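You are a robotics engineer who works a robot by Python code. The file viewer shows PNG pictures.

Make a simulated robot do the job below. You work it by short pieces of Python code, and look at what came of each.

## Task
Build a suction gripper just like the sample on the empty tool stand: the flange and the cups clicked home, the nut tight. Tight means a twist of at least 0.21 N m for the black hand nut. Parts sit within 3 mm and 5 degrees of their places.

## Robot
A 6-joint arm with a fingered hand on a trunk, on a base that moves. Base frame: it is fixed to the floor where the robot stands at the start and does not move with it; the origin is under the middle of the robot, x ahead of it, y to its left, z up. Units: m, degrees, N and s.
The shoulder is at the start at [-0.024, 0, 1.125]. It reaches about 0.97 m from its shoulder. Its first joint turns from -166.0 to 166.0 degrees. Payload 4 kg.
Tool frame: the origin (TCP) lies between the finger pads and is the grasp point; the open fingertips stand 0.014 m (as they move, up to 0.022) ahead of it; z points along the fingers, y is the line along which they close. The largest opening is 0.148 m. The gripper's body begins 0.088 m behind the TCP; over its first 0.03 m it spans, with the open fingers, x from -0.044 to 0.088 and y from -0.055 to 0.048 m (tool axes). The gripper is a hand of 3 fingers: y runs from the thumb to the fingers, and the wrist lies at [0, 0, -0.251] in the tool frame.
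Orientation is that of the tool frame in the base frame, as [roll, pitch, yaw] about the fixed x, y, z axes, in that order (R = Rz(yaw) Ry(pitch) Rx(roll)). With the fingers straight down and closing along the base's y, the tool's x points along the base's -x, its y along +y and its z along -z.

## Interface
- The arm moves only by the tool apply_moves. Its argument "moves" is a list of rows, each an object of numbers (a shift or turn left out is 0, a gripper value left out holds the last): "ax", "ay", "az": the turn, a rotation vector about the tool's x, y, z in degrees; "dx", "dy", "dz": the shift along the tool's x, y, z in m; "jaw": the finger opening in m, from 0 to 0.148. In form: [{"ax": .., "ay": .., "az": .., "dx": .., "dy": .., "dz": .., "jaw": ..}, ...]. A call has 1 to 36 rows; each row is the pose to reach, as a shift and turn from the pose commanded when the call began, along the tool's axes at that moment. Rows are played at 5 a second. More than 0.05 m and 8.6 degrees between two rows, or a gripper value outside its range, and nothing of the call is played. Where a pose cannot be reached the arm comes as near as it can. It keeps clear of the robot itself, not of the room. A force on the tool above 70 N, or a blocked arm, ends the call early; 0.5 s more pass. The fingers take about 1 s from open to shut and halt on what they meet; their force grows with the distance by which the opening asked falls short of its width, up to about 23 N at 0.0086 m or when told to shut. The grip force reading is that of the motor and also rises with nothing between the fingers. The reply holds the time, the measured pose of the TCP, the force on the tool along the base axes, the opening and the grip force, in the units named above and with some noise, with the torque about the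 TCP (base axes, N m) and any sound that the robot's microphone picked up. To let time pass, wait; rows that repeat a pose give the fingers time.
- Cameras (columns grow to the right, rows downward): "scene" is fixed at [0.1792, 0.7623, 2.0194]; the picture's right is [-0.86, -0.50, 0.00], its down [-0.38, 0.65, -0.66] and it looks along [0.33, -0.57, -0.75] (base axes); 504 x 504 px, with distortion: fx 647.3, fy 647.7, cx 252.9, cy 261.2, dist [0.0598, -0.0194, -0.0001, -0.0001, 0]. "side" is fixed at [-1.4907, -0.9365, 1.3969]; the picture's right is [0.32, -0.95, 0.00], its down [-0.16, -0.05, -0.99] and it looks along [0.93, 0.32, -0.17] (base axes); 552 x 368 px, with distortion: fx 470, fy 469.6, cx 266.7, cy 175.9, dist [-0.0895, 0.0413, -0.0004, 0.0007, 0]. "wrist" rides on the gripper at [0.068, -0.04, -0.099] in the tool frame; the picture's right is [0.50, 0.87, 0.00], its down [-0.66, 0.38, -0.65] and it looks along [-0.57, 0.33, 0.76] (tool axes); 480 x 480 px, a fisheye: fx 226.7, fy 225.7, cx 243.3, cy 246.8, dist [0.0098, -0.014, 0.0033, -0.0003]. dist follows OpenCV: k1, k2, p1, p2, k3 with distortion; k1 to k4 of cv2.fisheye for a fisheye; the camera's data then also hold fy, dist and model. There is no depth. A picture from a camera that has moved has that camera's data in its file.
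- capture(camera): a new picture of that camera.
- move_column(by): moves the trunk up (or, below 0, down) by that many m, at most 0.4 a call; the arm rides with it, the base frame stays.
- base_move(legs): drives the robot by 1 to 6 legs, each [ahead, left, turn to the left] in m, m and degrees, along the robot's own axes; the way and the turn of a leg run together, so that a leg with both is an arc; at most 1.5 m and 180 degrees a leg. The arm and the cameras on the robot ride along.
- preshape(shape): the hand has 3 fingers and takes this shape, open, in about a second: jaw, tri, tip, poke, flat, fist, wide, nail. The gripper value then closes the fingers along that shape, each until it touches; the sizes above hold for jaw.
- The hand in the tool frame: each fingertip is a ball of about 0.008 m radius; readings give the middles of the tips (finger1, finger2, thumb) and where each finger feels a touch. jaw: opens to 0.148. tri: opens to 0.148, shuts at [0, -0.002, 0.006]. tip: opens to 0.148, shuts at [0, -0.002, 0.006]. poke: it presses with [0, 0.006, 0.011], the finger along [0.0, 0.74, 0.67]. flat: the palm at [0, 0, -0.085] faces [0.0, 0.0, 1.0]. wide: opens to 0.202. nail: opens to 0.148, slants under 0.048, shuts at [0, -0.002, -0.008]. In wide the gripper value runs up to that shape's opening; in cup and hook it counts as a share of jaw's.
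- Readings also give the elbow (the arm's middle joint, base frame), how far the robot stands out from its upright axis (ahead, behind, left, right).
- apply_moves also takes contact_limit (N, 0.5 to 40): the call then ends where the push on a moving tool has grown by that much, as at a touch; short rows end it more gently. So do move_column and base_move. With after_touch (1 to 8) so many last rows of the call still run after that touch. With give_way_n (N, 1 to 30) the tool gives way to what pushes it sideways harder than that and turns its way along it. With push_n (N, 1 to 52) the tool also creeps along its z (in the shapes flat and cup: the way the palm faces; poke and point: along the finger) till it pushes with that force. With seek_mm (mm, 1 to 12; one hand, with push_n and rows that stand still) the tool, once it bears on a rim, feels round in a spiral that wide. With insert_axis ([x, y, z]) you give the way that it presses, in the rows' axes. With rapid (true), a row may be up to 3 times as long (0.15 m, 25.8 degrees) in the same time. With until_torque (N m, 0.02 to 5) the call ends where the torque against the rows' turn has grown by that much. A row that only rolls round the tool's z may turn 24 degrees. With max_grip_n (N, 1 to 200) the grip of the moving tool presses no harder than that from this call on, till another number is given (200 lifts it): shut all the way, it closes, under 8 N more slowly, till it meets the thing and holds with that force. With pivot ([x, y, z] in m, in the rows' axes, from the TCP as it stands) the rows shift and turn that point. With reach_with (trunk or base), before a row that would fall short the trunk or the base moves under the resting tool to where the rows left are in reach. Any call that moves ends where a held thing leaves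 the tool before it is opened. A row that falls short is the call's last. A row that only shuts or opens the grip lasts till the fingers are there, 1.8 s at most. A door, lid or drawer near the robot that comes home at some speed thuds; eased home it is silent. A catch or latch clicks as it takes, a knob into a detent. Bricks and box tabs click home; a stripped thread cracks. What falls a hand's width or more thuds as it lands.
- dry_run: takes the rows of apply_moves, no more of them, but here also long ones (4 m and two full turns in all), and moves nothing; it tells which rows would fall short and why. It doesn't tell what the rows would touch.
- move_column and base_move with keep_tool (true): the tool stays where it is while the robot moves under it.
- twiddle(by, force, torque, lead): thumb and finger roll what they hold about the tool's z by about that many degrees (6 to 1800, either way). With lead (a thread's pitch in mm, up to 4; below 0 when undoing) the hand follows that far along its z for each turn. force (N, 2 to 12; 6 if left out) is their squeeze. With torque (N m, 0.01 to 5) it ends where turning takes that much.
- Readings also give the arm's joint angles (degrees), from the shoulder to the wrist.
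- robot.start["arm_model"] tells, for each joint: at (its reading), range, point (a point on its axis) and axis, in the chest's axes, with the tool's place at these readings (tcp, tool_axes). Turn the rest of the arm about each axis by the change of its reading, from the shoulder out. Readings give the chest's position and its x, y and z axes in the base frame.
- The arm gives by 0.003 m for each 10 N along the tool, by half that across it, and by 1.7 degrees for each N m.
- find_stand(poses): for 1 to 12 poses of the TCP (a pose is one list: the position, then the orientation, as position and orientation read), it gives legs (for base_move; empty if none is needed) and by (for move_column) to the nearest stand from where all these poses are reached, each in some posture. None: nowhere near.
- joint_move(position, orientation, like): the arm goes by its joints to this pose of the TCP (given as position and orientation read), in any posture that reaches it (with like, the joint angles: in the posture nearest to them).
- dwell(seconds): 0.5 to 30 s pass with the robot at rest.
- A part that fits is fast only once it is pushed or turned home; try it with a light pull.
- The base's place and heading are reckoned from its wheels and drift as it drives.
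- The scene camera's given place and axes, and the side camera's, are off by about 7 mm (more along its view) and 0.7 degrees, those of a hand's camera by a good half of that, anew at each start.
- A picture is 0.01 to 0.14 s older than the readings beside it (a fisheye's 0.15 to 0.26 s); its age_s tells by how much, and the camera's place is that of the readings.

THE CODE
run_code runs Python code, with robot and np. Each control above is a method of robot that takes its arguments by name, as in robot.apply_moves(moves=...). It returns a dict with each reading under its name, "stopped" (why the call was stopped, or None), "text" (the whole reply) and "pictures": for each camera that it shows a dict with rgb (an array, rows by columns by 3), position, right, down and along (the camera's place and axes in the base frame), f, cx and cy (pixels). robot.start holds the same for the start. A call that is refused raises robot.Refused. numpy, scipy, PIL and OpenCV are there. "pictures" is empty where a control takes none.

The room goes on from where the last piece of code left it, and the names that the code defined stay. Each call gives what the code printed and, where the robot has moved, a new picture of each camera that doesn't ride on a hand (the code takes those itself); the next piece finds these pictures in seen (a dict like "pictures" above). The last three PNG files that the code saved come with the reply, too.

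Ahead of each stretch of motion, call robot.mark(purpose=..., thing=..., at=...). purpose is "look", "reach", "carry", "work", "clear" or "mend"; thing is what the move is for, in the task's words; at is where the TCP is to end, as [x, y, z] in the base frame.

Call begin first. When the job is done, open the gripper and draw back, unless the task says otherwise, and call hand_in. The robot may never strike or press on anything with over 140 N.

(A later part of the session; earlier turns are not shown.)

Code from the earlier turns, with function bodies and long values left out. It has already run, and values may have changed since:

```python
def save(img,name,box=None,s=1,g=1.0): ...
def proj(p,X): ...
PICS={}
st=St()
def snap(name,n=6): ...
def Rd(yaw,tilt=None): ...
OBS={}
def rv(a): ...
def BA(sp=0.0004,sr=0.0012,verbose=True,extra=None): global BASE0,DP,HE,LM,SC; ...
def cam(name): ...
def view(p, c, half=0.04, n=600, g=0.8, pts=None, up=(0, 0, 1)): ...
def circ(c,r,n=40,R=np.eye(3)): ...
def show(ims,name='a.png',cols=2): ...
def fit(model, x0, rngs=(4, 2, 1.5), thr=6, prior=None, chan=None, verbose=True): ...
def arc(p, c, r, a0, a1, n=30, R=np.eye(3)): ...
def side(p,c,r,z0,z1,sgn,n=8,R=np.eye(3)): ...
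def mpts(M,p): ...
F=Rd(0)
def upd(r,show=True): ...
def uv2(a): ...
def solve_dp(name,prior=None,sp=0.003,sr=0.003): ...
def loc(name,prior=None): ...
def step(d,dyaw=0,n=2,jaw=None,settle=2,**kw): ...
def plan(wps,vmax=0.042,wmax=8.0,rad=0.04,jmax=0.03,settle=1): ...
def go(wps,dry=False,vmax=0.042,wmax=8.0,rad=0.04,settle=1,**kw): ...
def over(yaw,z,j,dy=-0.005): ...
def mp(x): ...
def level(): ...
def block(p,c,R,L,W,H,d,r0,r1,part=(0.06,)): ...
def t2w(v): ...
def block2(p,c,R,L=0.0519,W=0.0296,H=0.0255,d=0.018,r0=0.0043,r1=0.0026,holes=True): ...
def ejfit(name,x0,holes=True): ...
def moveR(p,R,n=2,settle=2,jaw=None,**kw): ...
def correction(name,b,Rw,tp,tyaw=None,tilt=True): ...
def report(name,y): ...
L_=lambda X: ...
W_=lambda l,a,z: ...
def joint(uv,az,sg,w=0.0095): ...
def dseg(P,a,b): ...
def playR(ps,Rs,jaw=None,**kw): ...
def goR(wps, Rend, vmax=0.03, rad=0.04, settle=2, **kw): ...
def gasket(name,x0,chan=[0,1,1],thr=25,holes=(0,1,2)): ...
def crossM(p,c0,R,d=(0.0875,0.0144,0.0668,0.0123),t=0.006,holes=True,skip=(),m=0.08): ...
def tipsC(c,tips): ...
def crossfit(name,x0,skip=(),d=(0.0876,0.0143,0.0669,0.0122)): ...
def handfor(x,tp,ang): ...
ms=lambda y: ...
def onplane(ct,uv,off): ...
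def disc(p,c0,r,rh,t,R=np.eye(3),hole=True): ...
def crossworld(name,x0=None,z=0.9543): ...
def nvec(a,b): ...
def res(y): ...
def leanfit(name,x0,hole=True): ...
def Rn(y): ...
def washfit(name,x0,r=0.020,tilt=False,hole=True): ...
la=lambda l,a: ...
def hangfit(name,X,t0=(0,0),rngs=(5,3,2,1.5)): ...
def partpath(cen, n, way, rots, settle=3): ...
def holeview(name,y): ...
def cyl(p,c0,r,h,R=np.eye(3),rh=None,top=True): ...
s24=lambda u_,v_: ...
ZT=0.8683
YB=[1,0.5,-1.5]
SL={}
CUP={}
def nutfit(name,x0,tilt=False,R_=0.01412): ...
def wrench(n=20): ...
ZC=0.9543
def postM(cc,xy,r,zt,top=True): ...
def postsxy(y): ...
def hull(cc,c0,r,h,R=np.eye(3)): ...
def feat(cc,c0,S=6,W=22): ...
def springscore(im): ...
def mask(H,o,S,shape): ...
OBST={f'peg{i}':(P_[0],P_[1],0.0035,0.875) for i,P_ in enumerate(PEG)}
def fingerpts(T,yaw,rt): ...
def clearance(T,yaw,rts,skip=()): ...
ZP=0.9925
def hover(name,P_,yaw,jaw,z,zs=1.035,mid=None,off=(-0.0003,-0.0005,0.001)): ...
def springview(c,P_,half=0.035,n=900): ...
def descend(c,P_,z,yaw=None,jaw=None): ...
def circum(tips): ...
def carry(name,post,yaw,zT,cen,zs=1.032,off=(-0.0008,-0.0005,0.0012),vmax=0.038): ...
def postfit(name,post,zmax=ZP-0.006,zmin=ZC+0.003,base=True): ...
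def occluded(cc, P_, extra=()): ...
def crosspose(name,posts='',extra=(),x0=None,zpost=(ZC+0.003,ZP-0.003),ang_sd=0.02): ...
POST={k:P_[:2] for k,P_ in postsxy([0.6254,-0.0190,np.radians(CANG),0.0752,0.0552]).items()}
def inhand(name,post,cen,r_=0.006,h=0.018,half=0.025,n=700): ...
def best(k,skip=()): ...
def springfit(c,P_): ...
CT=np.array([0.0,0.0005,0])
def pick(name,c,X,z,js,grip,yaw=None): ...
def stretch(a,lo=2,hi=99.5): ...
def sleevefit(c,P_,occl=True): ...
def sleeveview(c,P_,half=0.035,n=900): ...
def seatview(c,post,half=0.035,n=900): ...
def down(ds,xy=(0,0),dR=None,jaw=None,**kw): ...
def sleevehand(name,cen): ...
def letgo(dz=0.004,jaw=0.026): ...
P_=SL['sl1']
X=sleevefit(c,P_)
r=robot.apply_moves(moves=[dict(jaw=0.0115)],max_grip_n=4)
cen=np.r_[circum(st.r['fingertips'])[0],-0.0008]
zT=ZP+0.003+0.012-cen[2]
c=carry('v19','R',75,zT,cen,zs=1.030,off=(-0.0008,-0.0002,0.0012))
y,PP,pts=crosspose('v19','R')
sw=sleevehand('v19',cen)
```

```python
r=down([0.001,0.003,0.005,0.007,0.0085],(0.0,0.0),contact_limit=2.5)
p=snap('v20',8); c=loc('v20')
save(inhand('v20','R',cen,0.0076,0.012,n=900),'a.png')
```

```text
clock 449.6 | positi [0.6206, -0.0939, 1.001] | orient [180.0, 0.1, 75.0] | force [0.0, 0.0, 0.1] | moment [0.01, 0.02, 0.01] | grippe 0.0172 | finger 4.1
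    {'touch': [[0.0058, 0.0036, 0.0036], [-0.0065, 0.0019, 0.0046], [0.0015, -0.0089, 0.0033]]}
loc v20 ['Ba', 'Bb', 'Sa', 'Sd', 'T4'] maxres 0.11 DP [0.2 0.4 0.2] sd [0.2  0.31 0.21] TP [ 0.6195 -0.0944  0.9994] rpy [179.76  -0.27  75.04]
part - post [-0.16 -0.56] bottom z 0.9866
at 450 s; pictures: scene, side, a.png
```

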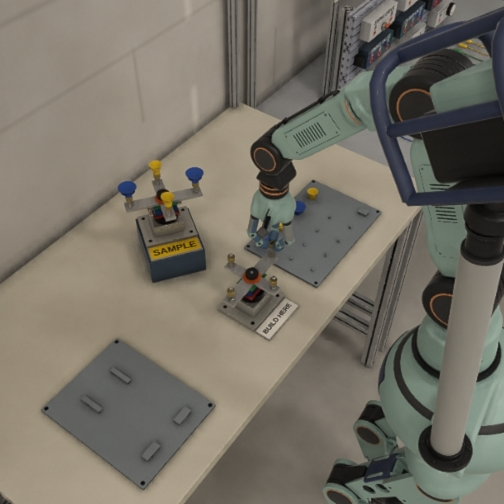

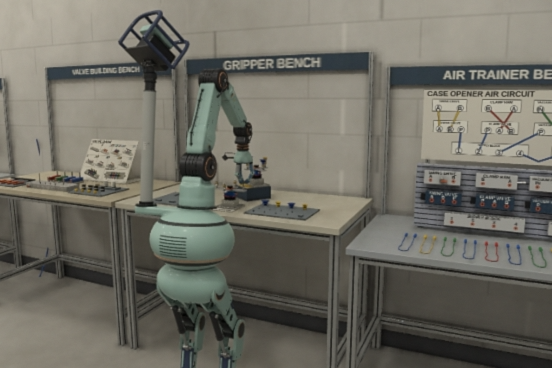

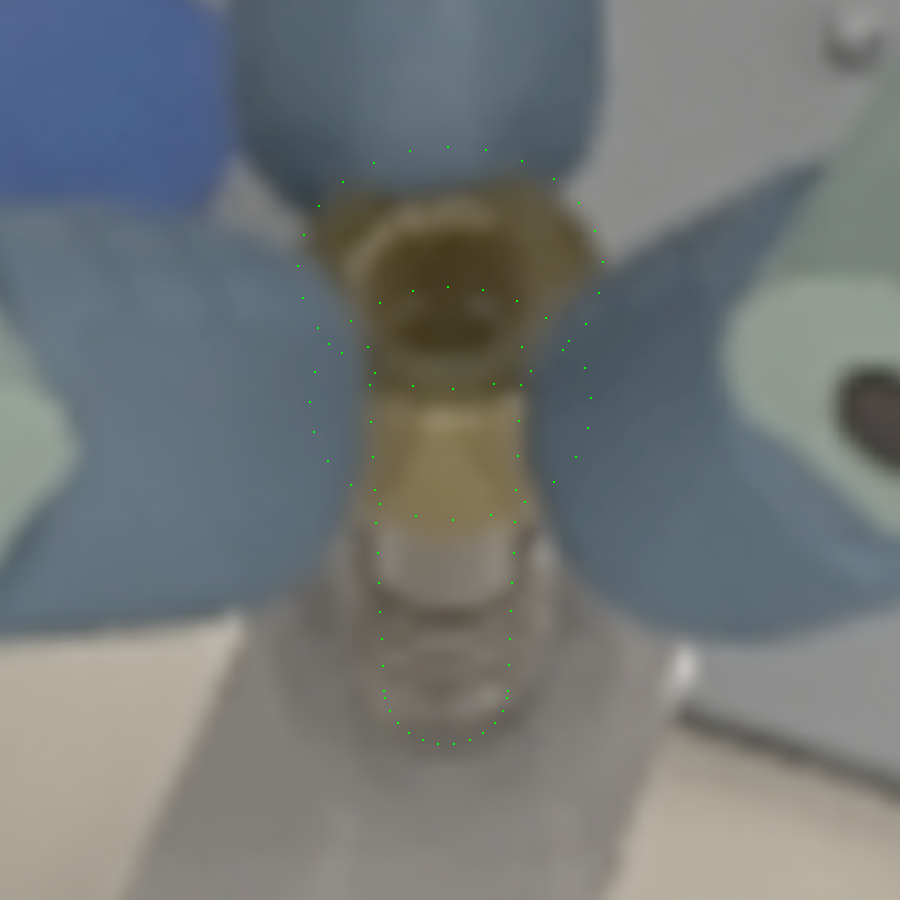

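```python
robot.mark(purpose='clear',thing='sleeve',at=[float(v) for v in st.cmd[0]-[0,0,0.003]])
r=letgo(0.003,0.030)
p=snap('v21',10); c=loc('v21'); save(seatview(c,'R'),'a.png')
print(CUP)
# pictures in which the cups are seen most from the side
cand=[]
for nm,pp in PICS.items():
    try: cc=cam(nm)
    except Exception as e: continue
    for k,v in CUP.items():
        X_=np.array([v[0],v[1],0.882]); d=X_-cc['position']; D=np.linalg.norm(d); el=np.degrees(np.arcsin(-d[2]/D)); uv=proj(cc,X_[None])[0]
        if np.hypot(*(uv-[243,247]))<225 and 5<uv[0]<475 and 5<uv[1]<475: cand.append((k,nm,round(D,3),round(el,1)))
for k in CUP: print(k,sorted([x[1:] for x in cand if x[0]==k and x[2]<0.26],key=lambda x:x[2])[:10])
```

```text
clock 451.5 | positi [0.6193, -0.094, 0.9968] | orient [180.0, 0.1, 75.0] | force [-1.0, 0.3, 0.5] | moment [0.01, 0.02, 0.02] | grippe 0.0293 | finger 0.0
    {'mean force': [0.0, 0.2, -0.17]}
PICTURE CHANGED during capture 28.1851851851852
loc v21 ['Ba', 'Bb', 'Sa', 'Sd', 'T4'] maxres 0.10 DP [-0.7 -0.8 -0.6] sd [0.2  0.3  0.21] TP [ 0.6194 -0.0945  0.9962] rpy [179.7   -0.31  75.05]
{'b1': array([ 0.6834, -0.1856,  0.893 ,  0.0199]), 'y1': array([ 0.6772, -0.2539,  0.8927,  0.0139]), 'b2': array([ 0.6692, -0.3251,  0.892 ,  0.0198]), 'y2': array([ 0.6612, -0.3939,  0.8924,  0.0139])}
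b1 [('s2', np.float64(0.172), np.float64(37.2)), ('r15', np.float64(0.25), np.float64(40.4)), ('r16', np.float64(0.25), np.float64(40.4)), ('v8', np.float64(0.149), np.float64(41.5)), ('v13', np.float64(0.149), np.float64(41.6)), ('v14', np.float64(0.149), np.float64(41.6)), ('s1', np.float64(0.176), np.float64(43.3)), ('s6', np.float64(0.143), np.float64(45.0)), ('r18', np.float64(0.258), np.float64(45.1)), ('v7', np.float64(0.163), np.float64(46.9))]
y1 [('a1', np.float64(0.259), np.float64(28.8)), ('s2', np.float64(0.213), np.float64(29.2)), ('s1', np.float64(0.217), np.float64(33.7)), ('v8', np.float64(0.177), np.float64(34.0)), ('v13', np.float64(0.174), np.float64(34.5)), ('v14', np.float64(0.174), np.float64(34.5)), ('v7', np.float64(0.189), np.float64(39.1)), ('v12', np.float64(0.188), np.float64(39.7)), ('s6', np.float64(0.151), np.float64(41.9)), ('n3', np.float64(0.145), np.float64(43.8))]
b2 [('a2', np.float64(0.224), np.float64(26.1)), ('a3', np.float64(0.224), np.float64(26.1)), ('v8', np.float64(0.224), np.float64(26.1)), ('v13', np.float64(0.221), np.float64(26.6)), ('v14', np.float64(0.221), np.float64(26.6)), ('v7', np.float64(0.235), np.float64(30.6)), ('v12', np.float64(0.232), np.float64(31.1)), ('a1', np.float64(0.234), np.float64(32.2)), ('s6', np.float64(0.187), np.float64(32.6)), ('n3', np.float64(0.178), np.float64(34.5))]
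y2 [('s6', np.float64(0.238), np.float64(25.1)), ('n3', np.float64(0.227), np.float64(26.3)), ('n2', np.float64(0.228), np.float64(26.5)), ('a2', np.float64(0.219), np.float64(26.7)), ('a3', np.float64(0.219), np.float64(26.7)), ('s5', np.float64(0.245), np.float64(29.4)), ('a1', np.float64(0.229), np.float64(32.9)), ('s11', np.float64(0.175), np.float64(35.0)), ('v3', np.float64(0.157), np.float64(38.5)), ('s19', np.float64(0.161), np.float64(38.8))]
at 452 s; pictures: scene, side, a.png
```

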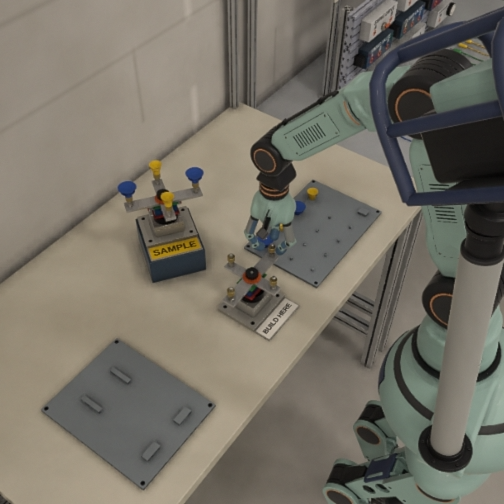

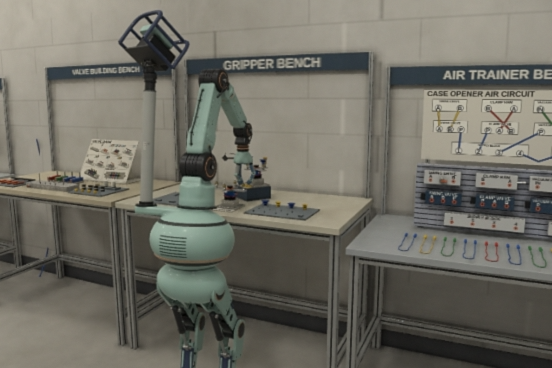

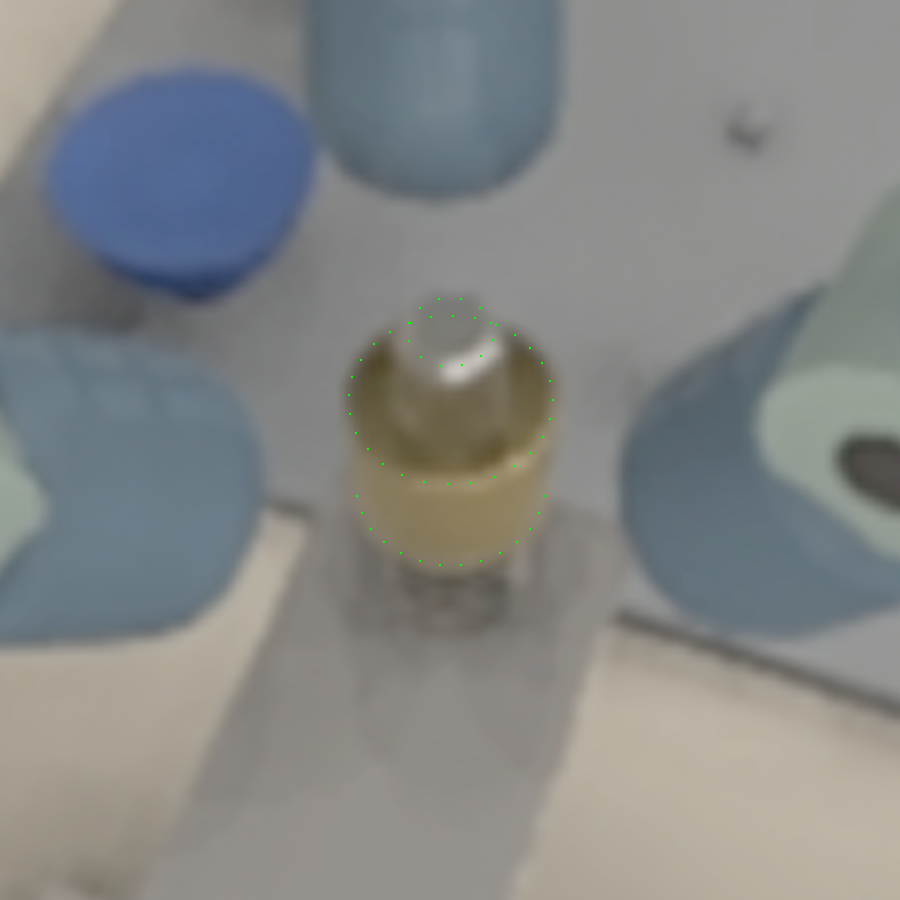

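```python
ims=[]
for k,nm in (('b1','s2'),('b2','a2'),('b2','v8'),('b2','n3'),('y1','s2'),('y1','v8'),('y2','s6'),('y2','a2'),('y2','s11')):
    v=CUP[k]; cc=cam(nm); ims.append(view(cc,np.array([v[0],v[1],0.882]),0.028,460,0.55,np.vstack([circ(np.r_[v[:2],0.8925],v[3],24),arc(cc,np.r_[v[:2],ZT],0.0075,-90,90,9)[1]])))
show(ims,cols=3)
```

```text
at 452 s; pictures: a.png
```

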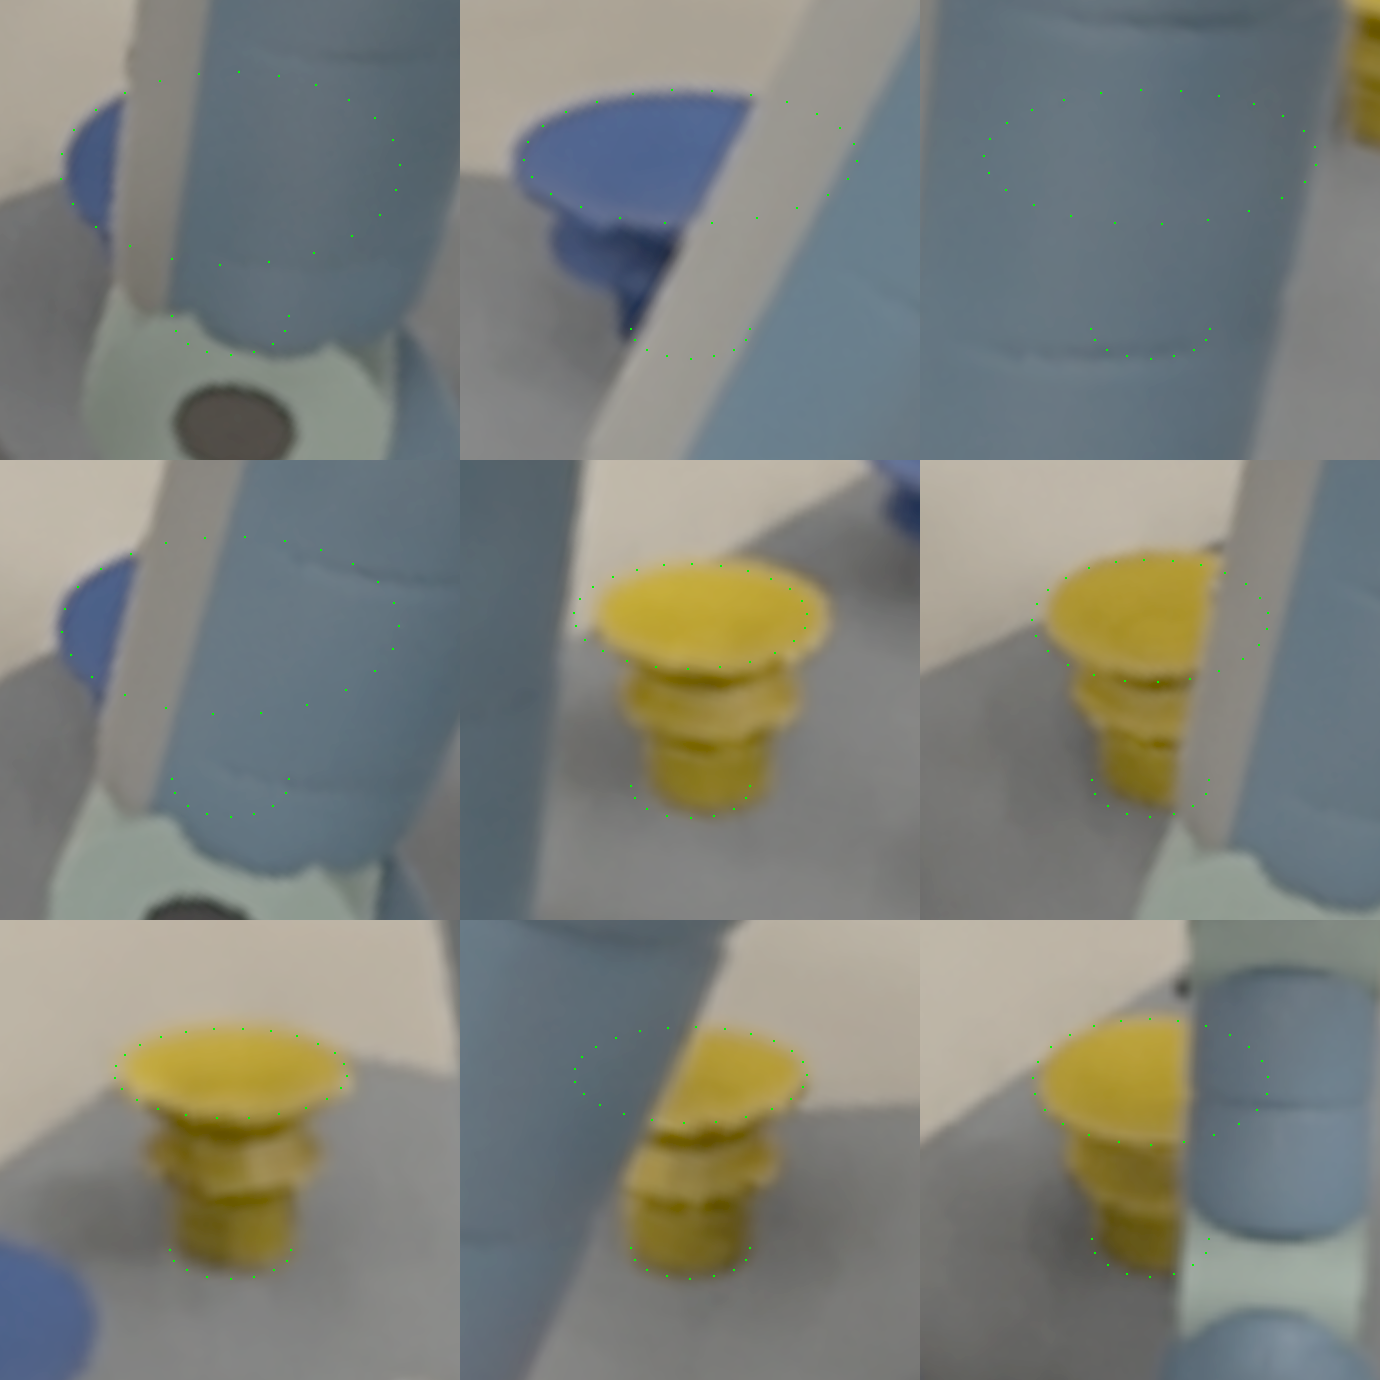

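```python
print(OBST.keys())
def camclear(T,yaw,posts):
    cpos=np.array(T[:2])+0.080*uv2(yaw+30)[:2]
    return min((round((np.linalg.norm(cpos-POST[k])-r_)*1e3),k) for k,r_ in posts.items())
for k,rts in (('b1',(0.025,0.028,0.032)),('y1',(0.019,0.022,0.026)),('y2',(0.019,0.022,0.026)),('b2',(0.025,0.028,0.032))):
    v=CUP[k]; T=[v[0],v[1],0.891]
    print(k,[(y_,round(clearance(T,y_,rts,(k,))[0]*1e3,1),camclear(T,y_,dict(R=0.008,F=0.014,N=0.014))[0]) for y_ in range(30,111,10)])
```

```text
dict_keys(['peg0', 'peg1', 'peg2', 'peg3', 'peg4', 'peg5', 'peg6', 'peg7', 'b1', 'y1', 'b2', 'y2', 'rest'])
b1 [(30, np.float64(10.1), 88), (40, np.float64(4.0), 77), (50, np.float64(0.9), 70), (60, np.float64(0.9), 58), (70, np.float64(4.2), 45), (80, np.float64(10.3), 33), (90, np.float64(17.9), 25), (100, np.float64(25.6), 25), (110, np.float64(32.9), 32)]
y1 [(30, np.float64(9.1), 126), (40, np.float64(4.8), 113), (50, np.float64(2.7), 101), (60, np.float64(3.1), 91), (70, np.float64(5.8), 85), (80, np.float64(10.7), 82), (90, np.float64(7.4), 84), (100, np.float64(2.9), 91), (110, np.float64(0.8), 100)]
y2 [(30, np.float64(15.1), 237), (40, np.float64(21.9), 227), (50, np.float64(28.5), 220), (60, np.float64(26.5), 216), (70, np.float64(19.8), 215), (80, np.float64(13.1), 217), (90, np.float64(7.1), 222), (100, np.float64(2.9), 231), (110, np.float64(1.0), 241)]
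b2 [(30, np.float64(9.5), 177), (40, np.float64(3.8), 166), (50, np.float64(1.1), 157), (60, np.float64(1.5), 151), (70, np.float64(5.3), 149), (80, np.float64(11.7), 150), (90, np.float64(11.4), 154), (100, np.float64(5.6), 162), (110, np.float64(2.7), 172)]
at 452 s; pictures: none, as the robot has not moved
```

```python
ZL=0.8925
def cupfit(c,P_,r_,chan,arcs=((0,345,60),),z=None):
    z=P_[2] if z is None else z
    mod=lambda x:[arc(c,[x[0],x[1],z],r_,*a) for a in arcs]
    x=fit(mod,P_[:2],rngs=(4,2,1.5),thr=4,chan=chan); print('cup seen - start',((x-P_[:2])*1e3).round(2)); return np.r_[x,z]
def cupview(c,P_,r_,half=0.05,n=900,extra=None):
    pts=[circ(P_,r_,48),arc(c,P_-[0,0,0.024],0.0075,-90,90,9)[1]]+([] if extra is None else [extra])
    return view(c,P_-[0,0,0.008],half,n,0.6,np.vstack(pts))
P_=np.r_[CUP['b1'][:2],ZL]
robot.mark(purpose='reach',thing='blue cup',at=[float(P_[0]),float(P_[1]),0.891])
c=hover('c1',P_,38,jaw=0.048,z=0.913,zs=1.026)
X=cupfit(c,P_,0.020,[-1,0,1]); save(cupview(c,X,0.020),'a.png'); print(st.cmd[0],circum(st.r['fingertips']))
```

```text
clock 454.0 | positi [0.6844, -0.1861, 0.9126] | orient [-179.8, 0.2, 38.1] | force [-0.2, 0.3, -0.5] | moment [-0.02, -0.04, -0.04] | grippe 0.0463 | finger 0.1
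    {'mean force': [-0.38, -0.15, 0.12]}
no landmarks in c1
numpy/_core/fromnumeric.py:3860: RuntimeWarning: Mean of empty slice.
  return _methods._mean(a, axis=axis, dtype=dtype,
numpy/_core/_methods.py:144: RuntimeWarning: invalid value encountered in scalar divide
  ret = ret.dtype.type(ret / rcount)
code15:26: RuntimeWarning: Mean of empty slice.
  if verbose: print('fit n',len(s.fun),'med|r|',np.median(np.abs(s.fun)).round(2),'inl',(np.abs(s.fun)<0.5).mean().round(2),x)
fit n 0 med|r| nan inl nan [ 0.6834 -0.1856]
cup seen - start [0. 0.]
[ 0.6834 -0.1865  0.914 ] (array([-0.0007, -0.0012]), np.float64(0.0313580822756663), np.float64(-0.006066666666666667))
at 454 s; pictures: scene, side, a.png
```

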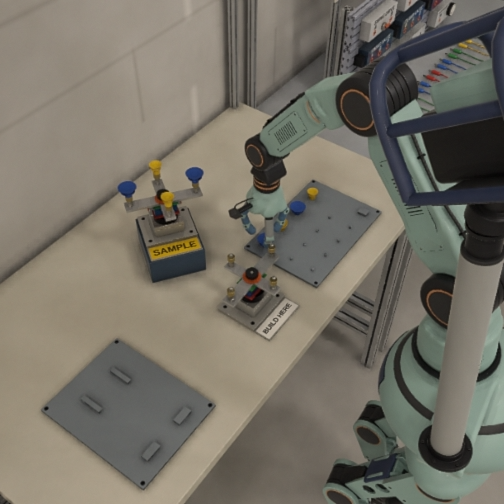

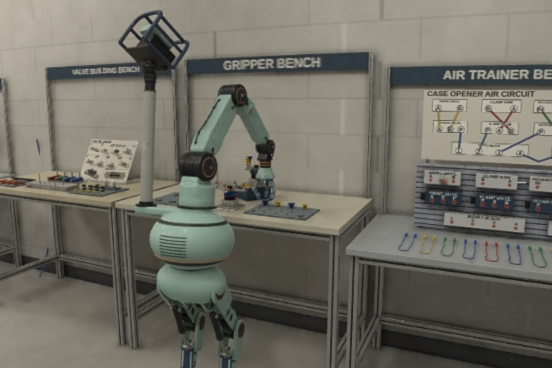

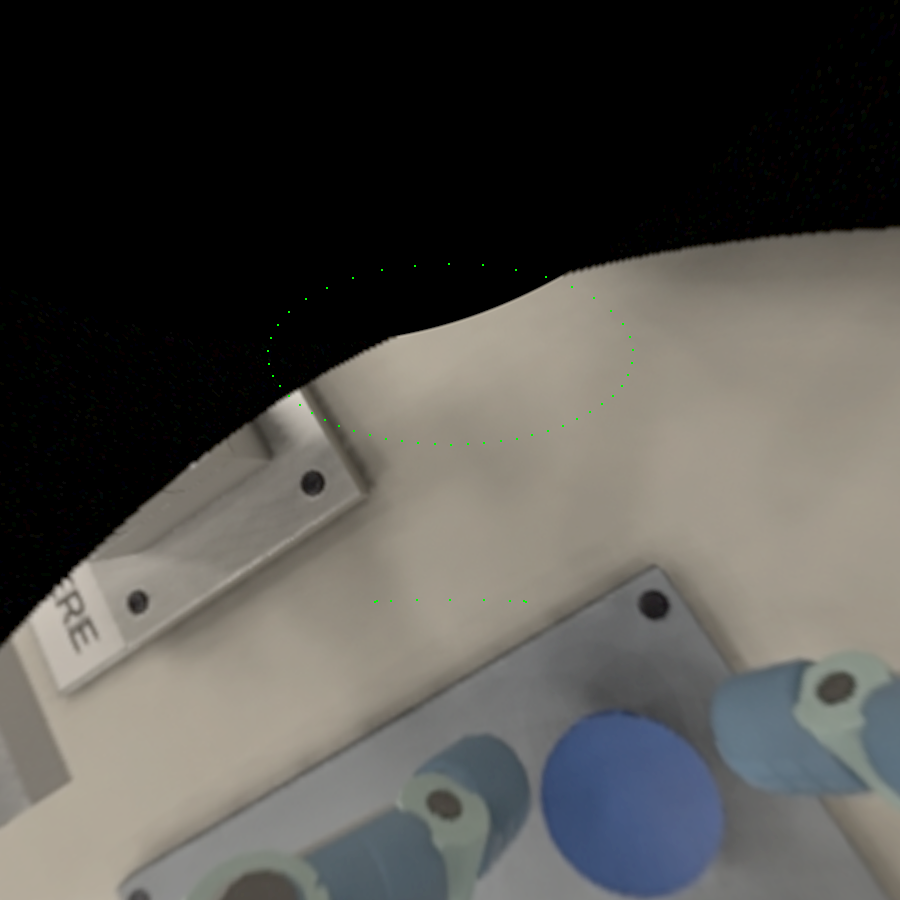

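```python
print(sorted(PICS.keys())); print(DP.get('c1'),[k for k in OBS if k[0]=='c1'])
for k in [k for k in OBS if k[0]=='c1']: del OBS[k]
DP.pop('c1',None); PICS.pop('c1',None)
p=snap('cup1',8); c=loc('cup1')
X=cupfit(c,P_,0.020,[-1,0,1]); save(cupview(c,X,0.020),'a.png')
```

```text
['S0', 'a1', 'a10', 'a11', 'a12', 'a13', 'a14', 'a15', 'a16', 'a17', 'a18', 'a19', 'a2', 'a20', 'a21', 'a22', 'a23', 'a24', 'a25', 'a26', 'a27', 'a28', 'a29', 'a3', 'a30', 'a31', 'a32', 'a33', 'a4', 'a5', 'a6', 'a7', 'a8', 'a9', 'c1', 'c2', 'c3', 'c4', 'c5', 'c5b', 'c6', 'c7', 'c8', 'c9', 'e1', 'e2', 'e3', 'e4', 'e5', 'e6', 'g1', 'g10', 'g11', 'g12', 'g13', 'g14', 'g15', 'g16', 'g17', 'g18', 'g19', 'g2', 'g20', 'g21', 'g3', 'g4', 'g5', 'g6', 'g7', 'g8', 'g9', 'n1', 'n10', 'n11', 'n12', 'n13', 'n2', 'n3', 'n4', 'n5', 'n6', 'n7', 'n8', 'n9', 'r1', 'r10', 'r11', 'r12', 'r13', 'r14', 'r15', 'r16', 'r17', 'r18', 'r2', 'r3', 'r4', 'r5', 'r6', 'r7', 'r8', 'r9', 's1', 's10', 's11', 's12', 's13', 's14', 's15', 's16', 's17', 's18', 's19', 's2', 's20', 's21', 's22', 's3', 's4', 's5', 's6', 's7', 's8', 's9', 'v1', 'v10', 'v11', 'v12', 'v13', 'v14', 'v15', 'v16', 'v17', 'v18', 'v19', 'v2', 'v20', 'v21', 'v3', 'v4', 'v5', 'v6', 'v7', 'v8', 'v9', 'w0', 'w1', 'w2', 'w3', 'w4', 'w4b', 'w5', 'w6', 'w7', 'w8']
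[ 0.0446  0.0562 -0.0919  1.6347 -0.832   0.2162] []
loc cup1 ['Ba', 'Bd', 'T1'] maxres 0.18 DP [ 0.   0.7 -0.6] sd [0.14 0.18 0.3 ] TP [ 0.685  -0.1861  0.9123] rpy [-179.82    0.     38.22]
fit n 59 med|r| 0.12 inl 0.93 [ 0.6834 -0.1861]
cup seen - start [ 0.09 -0.52]
at 454 s; pictures: a.png
```

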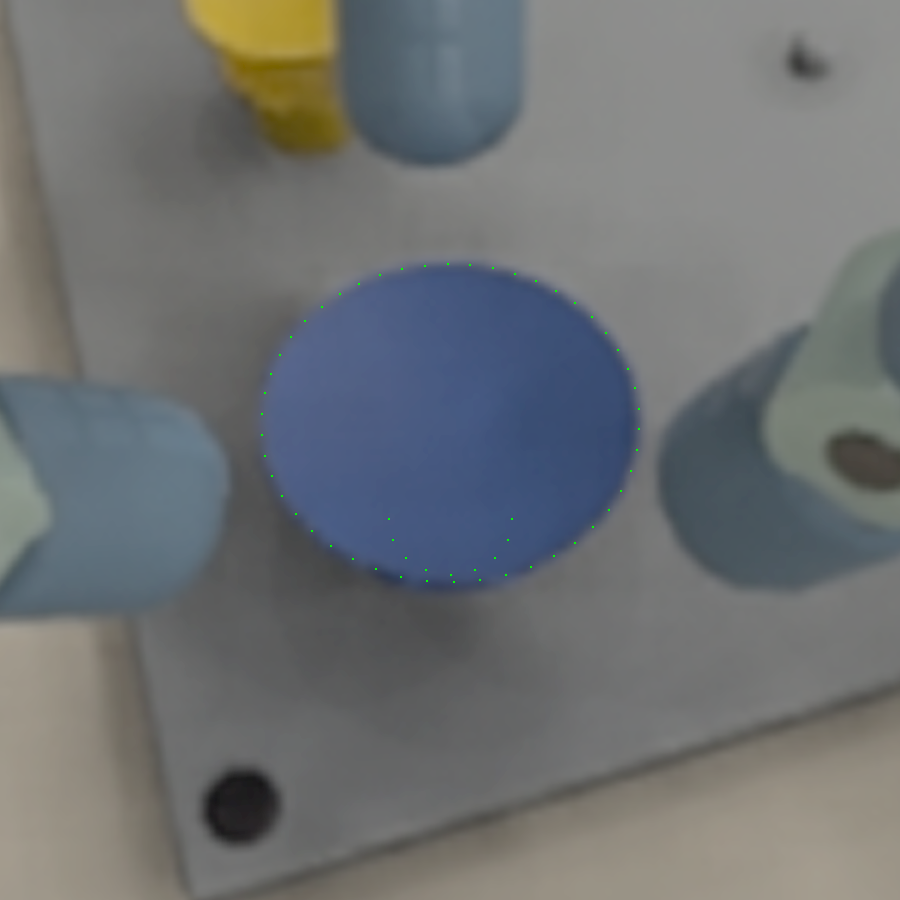

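```python
Xa=X+Rd(st.yaw)@F@(CT-np.array([-0.0004,-0.0005,0]))
c,ok=pick('cup2',c,Xa,z=0.8908,js=(0.043,0.038,0.033,0.027,0.020,0.020),grip=6,yaw=None)
X2=cupfit(c,X,0.020,[-1,0,1]); save(cupview(c,X2,0.020,0.04),'a.png')
print('cup in tool',F@c['TR'].T@(X2-c['TP']),st.r['fingertips'])
```

```text
clock 457.0 | positi [0.6822, -0.1866, 0.8905] | orient [-179.8, 0.2, 38.1] | force [0.1, -0.8, 0.0] | moment [-0.03, -0.03, 0.0] | grippe 0.0375 | finger 5.9
    {'mean force': [0.07, 0.0, -0.06], 'touch': [[0.0159, 0.0087, 0.003], [-0.0157, 0.009, 0.0023], [-0.0003, -0.0188, 0.003]]}
(array([-0.0007,  0.0001]), np.float64(0.024162204334489214), np.float64(-0.004966666666666666))
loc cup2 ['Bd', 'T1'] maxres 0.01 DP [ 0.4  1.5 -0.2] sd [0.12 0.14 0.27] TP [ 0.6833 -0.186   0.8911] rpy [-179.92    0.18   38.31]
fit n 56 med|r| 0.59 inl 0.38 [ 0.6828 -0.1862]
cup seen - start [-0.64 -0.16]
cup in tool [-0.0005  0.0001  0.0014] [[0.0207, 0.0111, 0.0055], [-0.0216, 0.0121, 0.0052], [0.0005, -0.0242, 0.0042]]
at 457 s; pictures: scene, side, a.png
```

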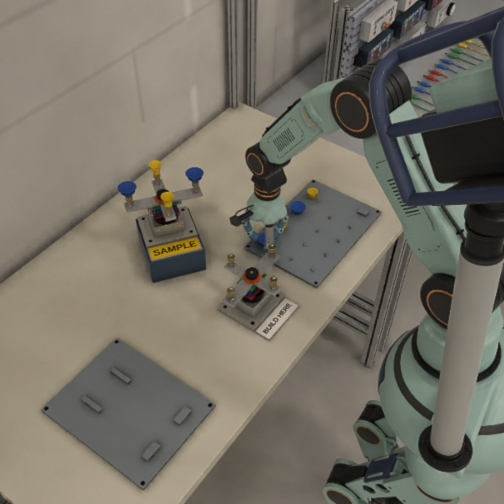

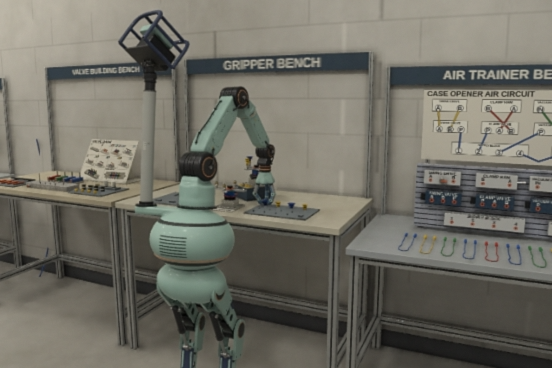

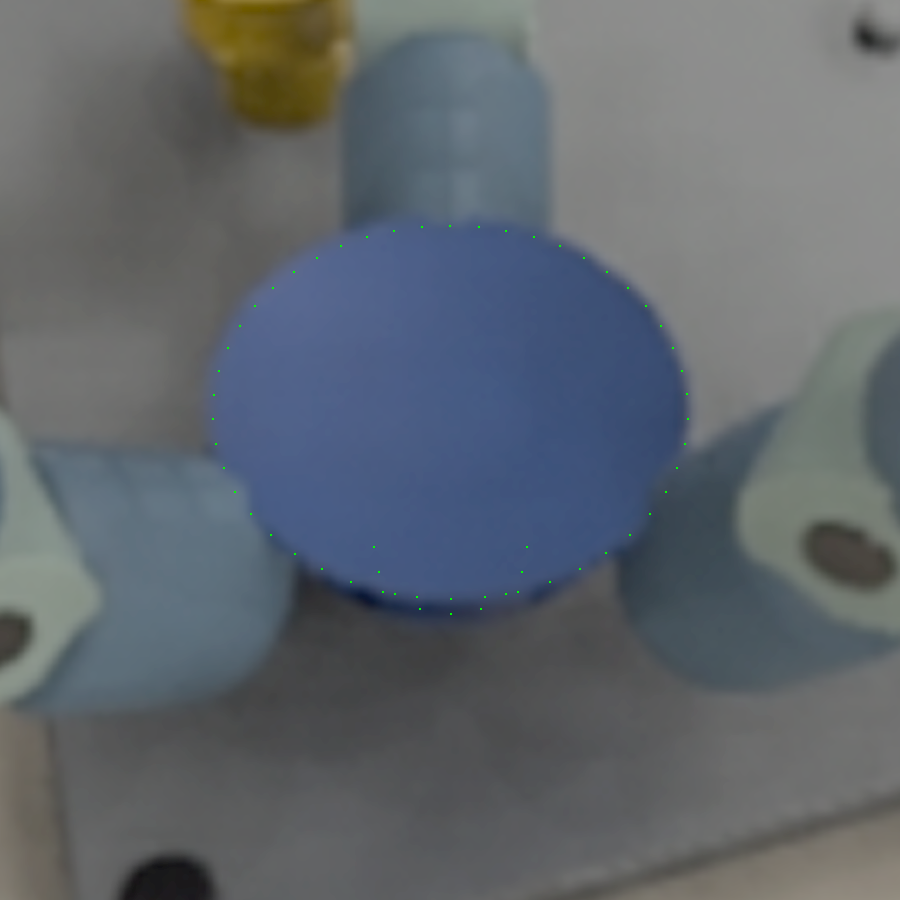

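```python
c1_=cam('cup1')
BL=[-1,-0.3,1.3]
x=fit(lambda x:[arc(c1_,[x[0],x[1],ZL],x[2],35,325,80)],[*X[:2],0.020],rngs=(2,1.5,1.2),thr=4,chan=BL); RB=x[2]; print('radius',RB)
def cuppose(name,X0,r_,chan,arcs=((-35,35,16),(80,165,26),(195,280,26),(168,192,6)),tilt_sd=0.05,z_sd=0.004):
    c=cam(name)
    def mod(x):
        R_=rv([x[3],x[4],0]); return [arc(c,x[:3],r_,*a,R_) for a in arcs]
    x0=np.r_[X0,0,0]
    x=fit(mod,x0,rngs=(3,2,1.5,1.2),thr=3,chan=chan,prior=lambda x:np.r_[x[3:]/tilt_sd,(x[2]-x0[2])/z_sd])
    R_=rv([x[3],x[4],0]); print('lip',x[:3].round(4),'tilt',np.degrees(x[3:]).round(2),'in tool',(F@c['TR'].T@(x[:3]-c['TP'])*1e3).round(2),'neck',(x[:3]-R_[:,2]*0.024).round(4))
    return x,mpts(mod(x),c)
x,pts=cuppose('cup2',X2,RB,BL)
x_,pts_=cuppose('cup2',X2,RB,BL,arcs=((80,165,26),(195,280,26),(168,192,6)),tilt_sd=0.002)
x_,pts_=cuppose('cup1',X,RB,BL,arcs=((35,325,80),))
im=view(cam('cup2'),X2-[0,0,0.005],0.028,1000,0.6,pts); save(stretch(im,0.5,99.5),'a.png')
```

```text
fit n 80 med|r| 0.1 inl 1.0 [ 0.6834 -0.1861  0.02  ]
radius 0.02001008800215248
fit n 76 med|r| 0.11 inl 0.95 [ 0.6832 -0.1856  0.8938 -0.0298 -0.0057]
lip [ 0.6832 -0.1856  0.8938] tilt [-1.71 -0.33] in tool [0.18 0.4  2.78] neck [ 0.6833 -0.1863  0.8699]
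fit n 61 med|r| 0.1 inl 0.97 [ 0.6831 -0.1862  0.8937 -0.0004 -0.0008]
lip [ 0.6831 -0.1862  0.8937] tilt [-0.02 -0.05] in tool [-0.31 -0.03  2.59] neck [ 0.6831 -0.1862  0.8697]
fit n 83 med|r| 0.1 inl 1.0 [ 0.6834 -0.1862  0.8923 -0.006   0.003 ]
lip [ 0.6834 -0.1862  0.8923] tilt [-0.34  0.17] in tool [ -1.29   0.9  -19.93] neck [ 0.6833 -0.1863  0.8683]
at 457 s; pictures: a.png
```

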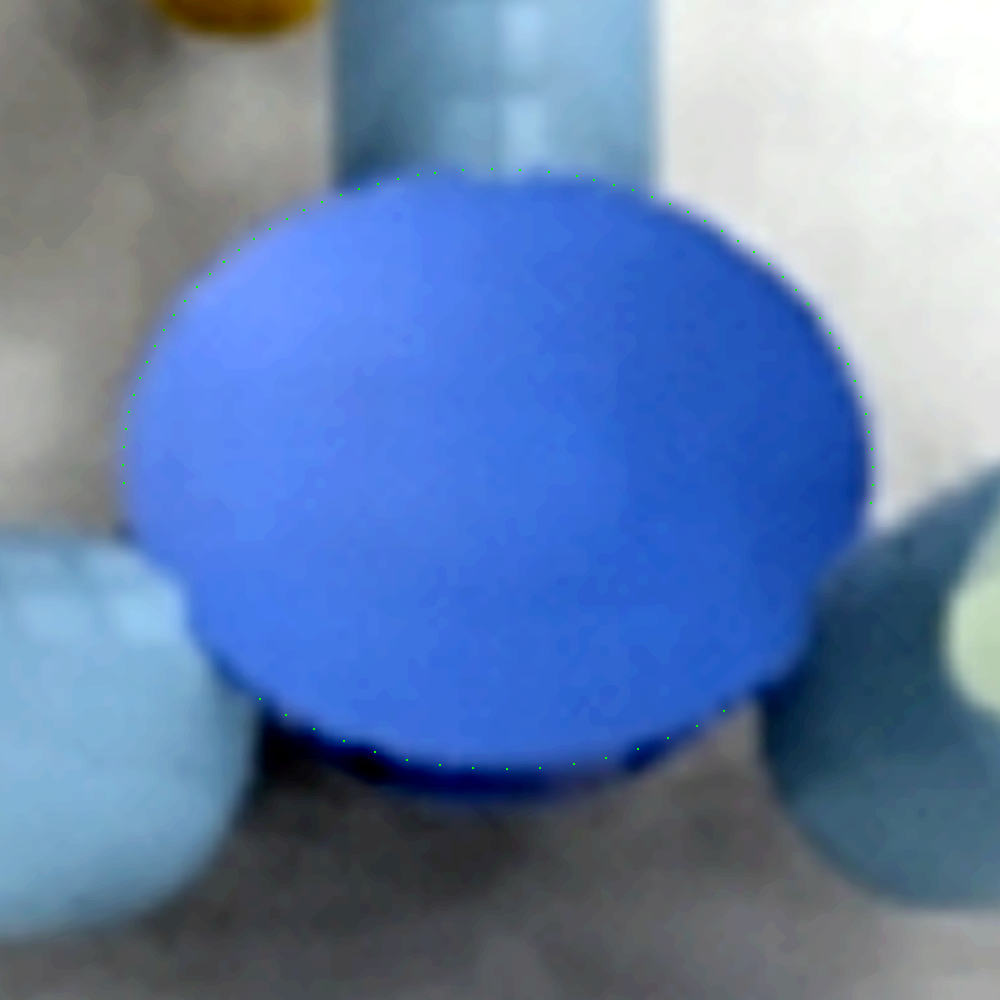

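```python
del OBST['b1']
cen=np.array([-0.0003,0.0,0.0027])
zT=ZP+0.003+0.024-cen[2]
robot.mark(purpose='carry',thing='blue cup',at=[float(POST['L'][0]),float(POST['L'][1]),float(zT-0.011)])
c=carry('cup3','L',52,zT,cen,zs=1.038,off=(-0.0005,0.0,0.0012))
cw=c['TP']+c['TR']@F@cen
y,PP,pts=crosspose('cup3','',extra=[(cw,0.022)])
x,pts2=cuppose('cup3',cw,RB,BL)
print(PP['L'])
def sleevepos(name,post):
    c=cam(name)
    mod=lambda x:[arc(c,[x[0],x[1],0.9723],0.0076,-75,75,24),side(c,[x[0],x[1],0.9723],0.0076,0.001,0.006,1,5),side(c,[x[0],x[1],0.9723],0.0076,0.001,0.006,-1,5)]
    x=fit(mod,POST[post],rngs=(2.5,1.5,1.2),thr=4,chan=YB); return x,mpts(mod(x),c)
sx,pts3=sleevepos('cup3','L')
show([view(c,np.r_[POST['L'],1.0],0.035,700,0.6,np.vstack([pts2,pts3])),view(c,np.r_[0.63,0.04,ZC],0.07,700,0.6,pts)])
```

```text
clock 460.6 | positi [0.6318, 0.0546, 1.0175] | orient [-179.7, 0.3, 51.8] | force [0.0, 0.9, -0.8] | moment [0.01, 0.0, 0.04] | grippe 0.0375 | finger 5.9
    {'mean force': [0.09, 0.0, -0.17], 'touch': [[0.0156, 0.0087, 0.0035], [-0.0157, 0.0092, 0.0031], [-0.0007, -0.0176, 0.0026]]}
loc cup3 ['Bb', 'Bc', 'Sa', 'Sb', 'Sc', 'Sd'] maxres 0.12 DP [-0.2  0.7 -0.9] sd [0.34 0.33 0.44] TP [0.6334 0.0555 1.0166] rpy [-179.69    0.25   51.7 ]
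fit n 67 med|r| 0.33 inl 0.6 [ 0.6251 -0.0199  1.476 ]
cross [-0.3  -1.09] 84.57
fit n 67 med|r| 0.11 inl 0.96 [ 0.6335  0.0556  1.0189 -0.0517 -0.0009]
lip [0.6335 0.0556 1.0189] tilt [-2.96 -0.05] in tool [ 0.12 -0.    2.31] neck [0.6335 0.0544 0.9949]
[0.6322 0.055 ]
fit n 34 med|r| 0.2 inl 0.79 [0.6326 0.0559]
at 461 s; pictures: scene, side, a.png
```

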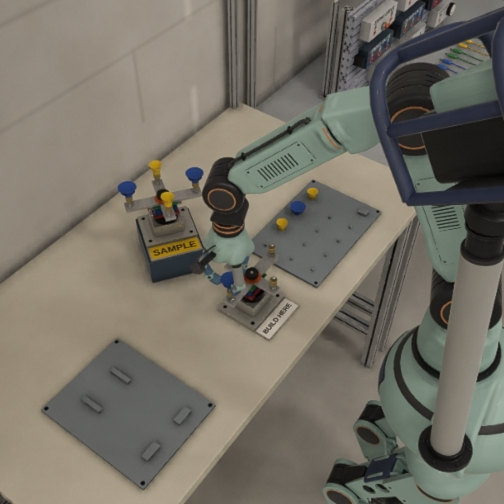

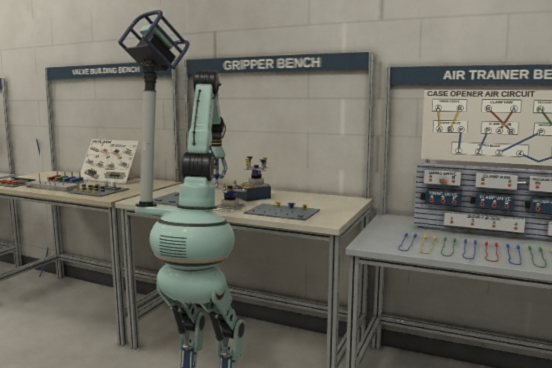

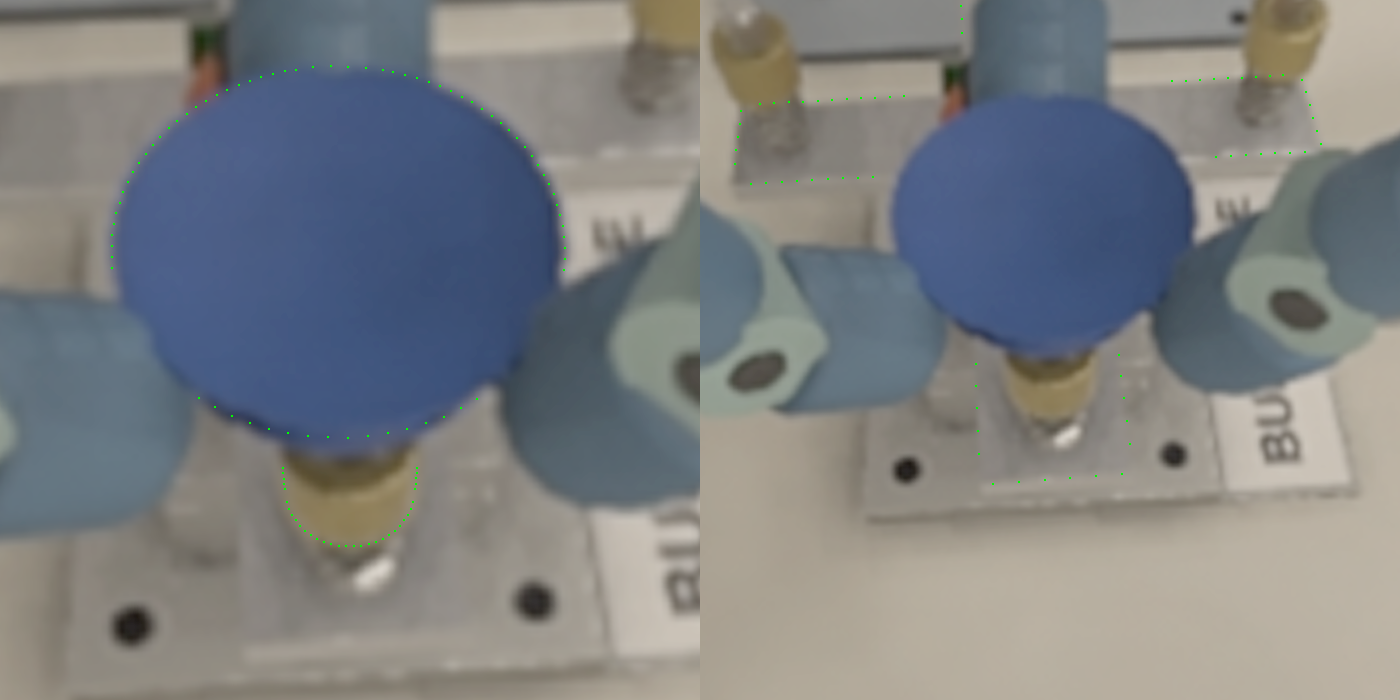

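```python
x_,_=cuppose('cup3',cw,RB,BL,arcs=((75,285,70),))
x_,_=cuppose('cup3',cw,RB,[0,0.3,1],arcs=((-35,35,16),(80,165,26),(195,280,26)))
robot.mark(purpose='work',thing='blue cup',at=[float(POST['L'][0]),float(POST['L'][1]),1.0056])
r=down([0.0003,0.0015,0.003,0.005,0.007,0.009,0.011,0.0125],(-0.0010,0.0003),contact_limit=4)
p=snap('cup4',8); c=loc('cup4'); cw=c['TP']+c['TR']@F@cen
x,pts2=cuppose('cup4',cw,RB,BL); sx,pts3=sleevepos('cup4','L')
save(view(c,np.r_[POST['L'],0.995],0.035,900,0.6,np.vstack([pts2,pts3])),'a.png')
```

```text
fit n 73 med|r| 0.11 inl 0.97 [ 0.6334  0.0548  1.0187 -0.0129 -0.0007]
lip [0.6334 0.0548 1.0187] tilt [-0.74 -0.04] in tool [-0.58 -0.47  2.1 ] neck [0.6335 0.0545 0.9947]
fit n 64 med|r| 0.1 inl 0.97 [ 0.6334  0.0555  1.0192 -0.0333 -0.0058]
lip [0.6334 0.0555 1.0192] tilt [-1.91 -0.33] in tool [-0.01  0.02  2.63] neck [0.6336 0.0547 0.9952]
clock 462.7 | positi [0.6325, 0.0548, 1.0048] | orient [-179.7, 0.3, 51.8] | force [-0.7, 0.9, 0.6] | moment [-0.03, -0.01, 0.01] | grippe 0.0302 | finger 6.4
    {'touch': [[0.0144, 0.008, 0.0021], [-0.0152, 0.0078, 0.0032], [0.0001, -0.017, 0.0042]]}
loc cup4 ['Bb', 'Bc', 'Sa', 'Sb', 'Sc', 'Sd', 'T4'] maxres 0.22 DP [0.4 0.2 0.6] sd [0.24 0.23 0.37] TP [0.632  0.0556 1.0042] rpy [-179.7     0.1    51.75]
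fit n 67 med|r| 0.16 inl 0.88 [ 0.6312  0.0569  1.0106 -0.1276 -0.047 ]
lip [0.6312 0.0569 1.0106] tilt [-7.31 -2.69] in tool [0.51 1.44 6.43] neck [0.6324 0.0539 0.9869]
fit n 27 med|r| 0.17 inl 0.96 [0.6324 0.0558]
at 463 s; pictures: scene, side, a.png
```

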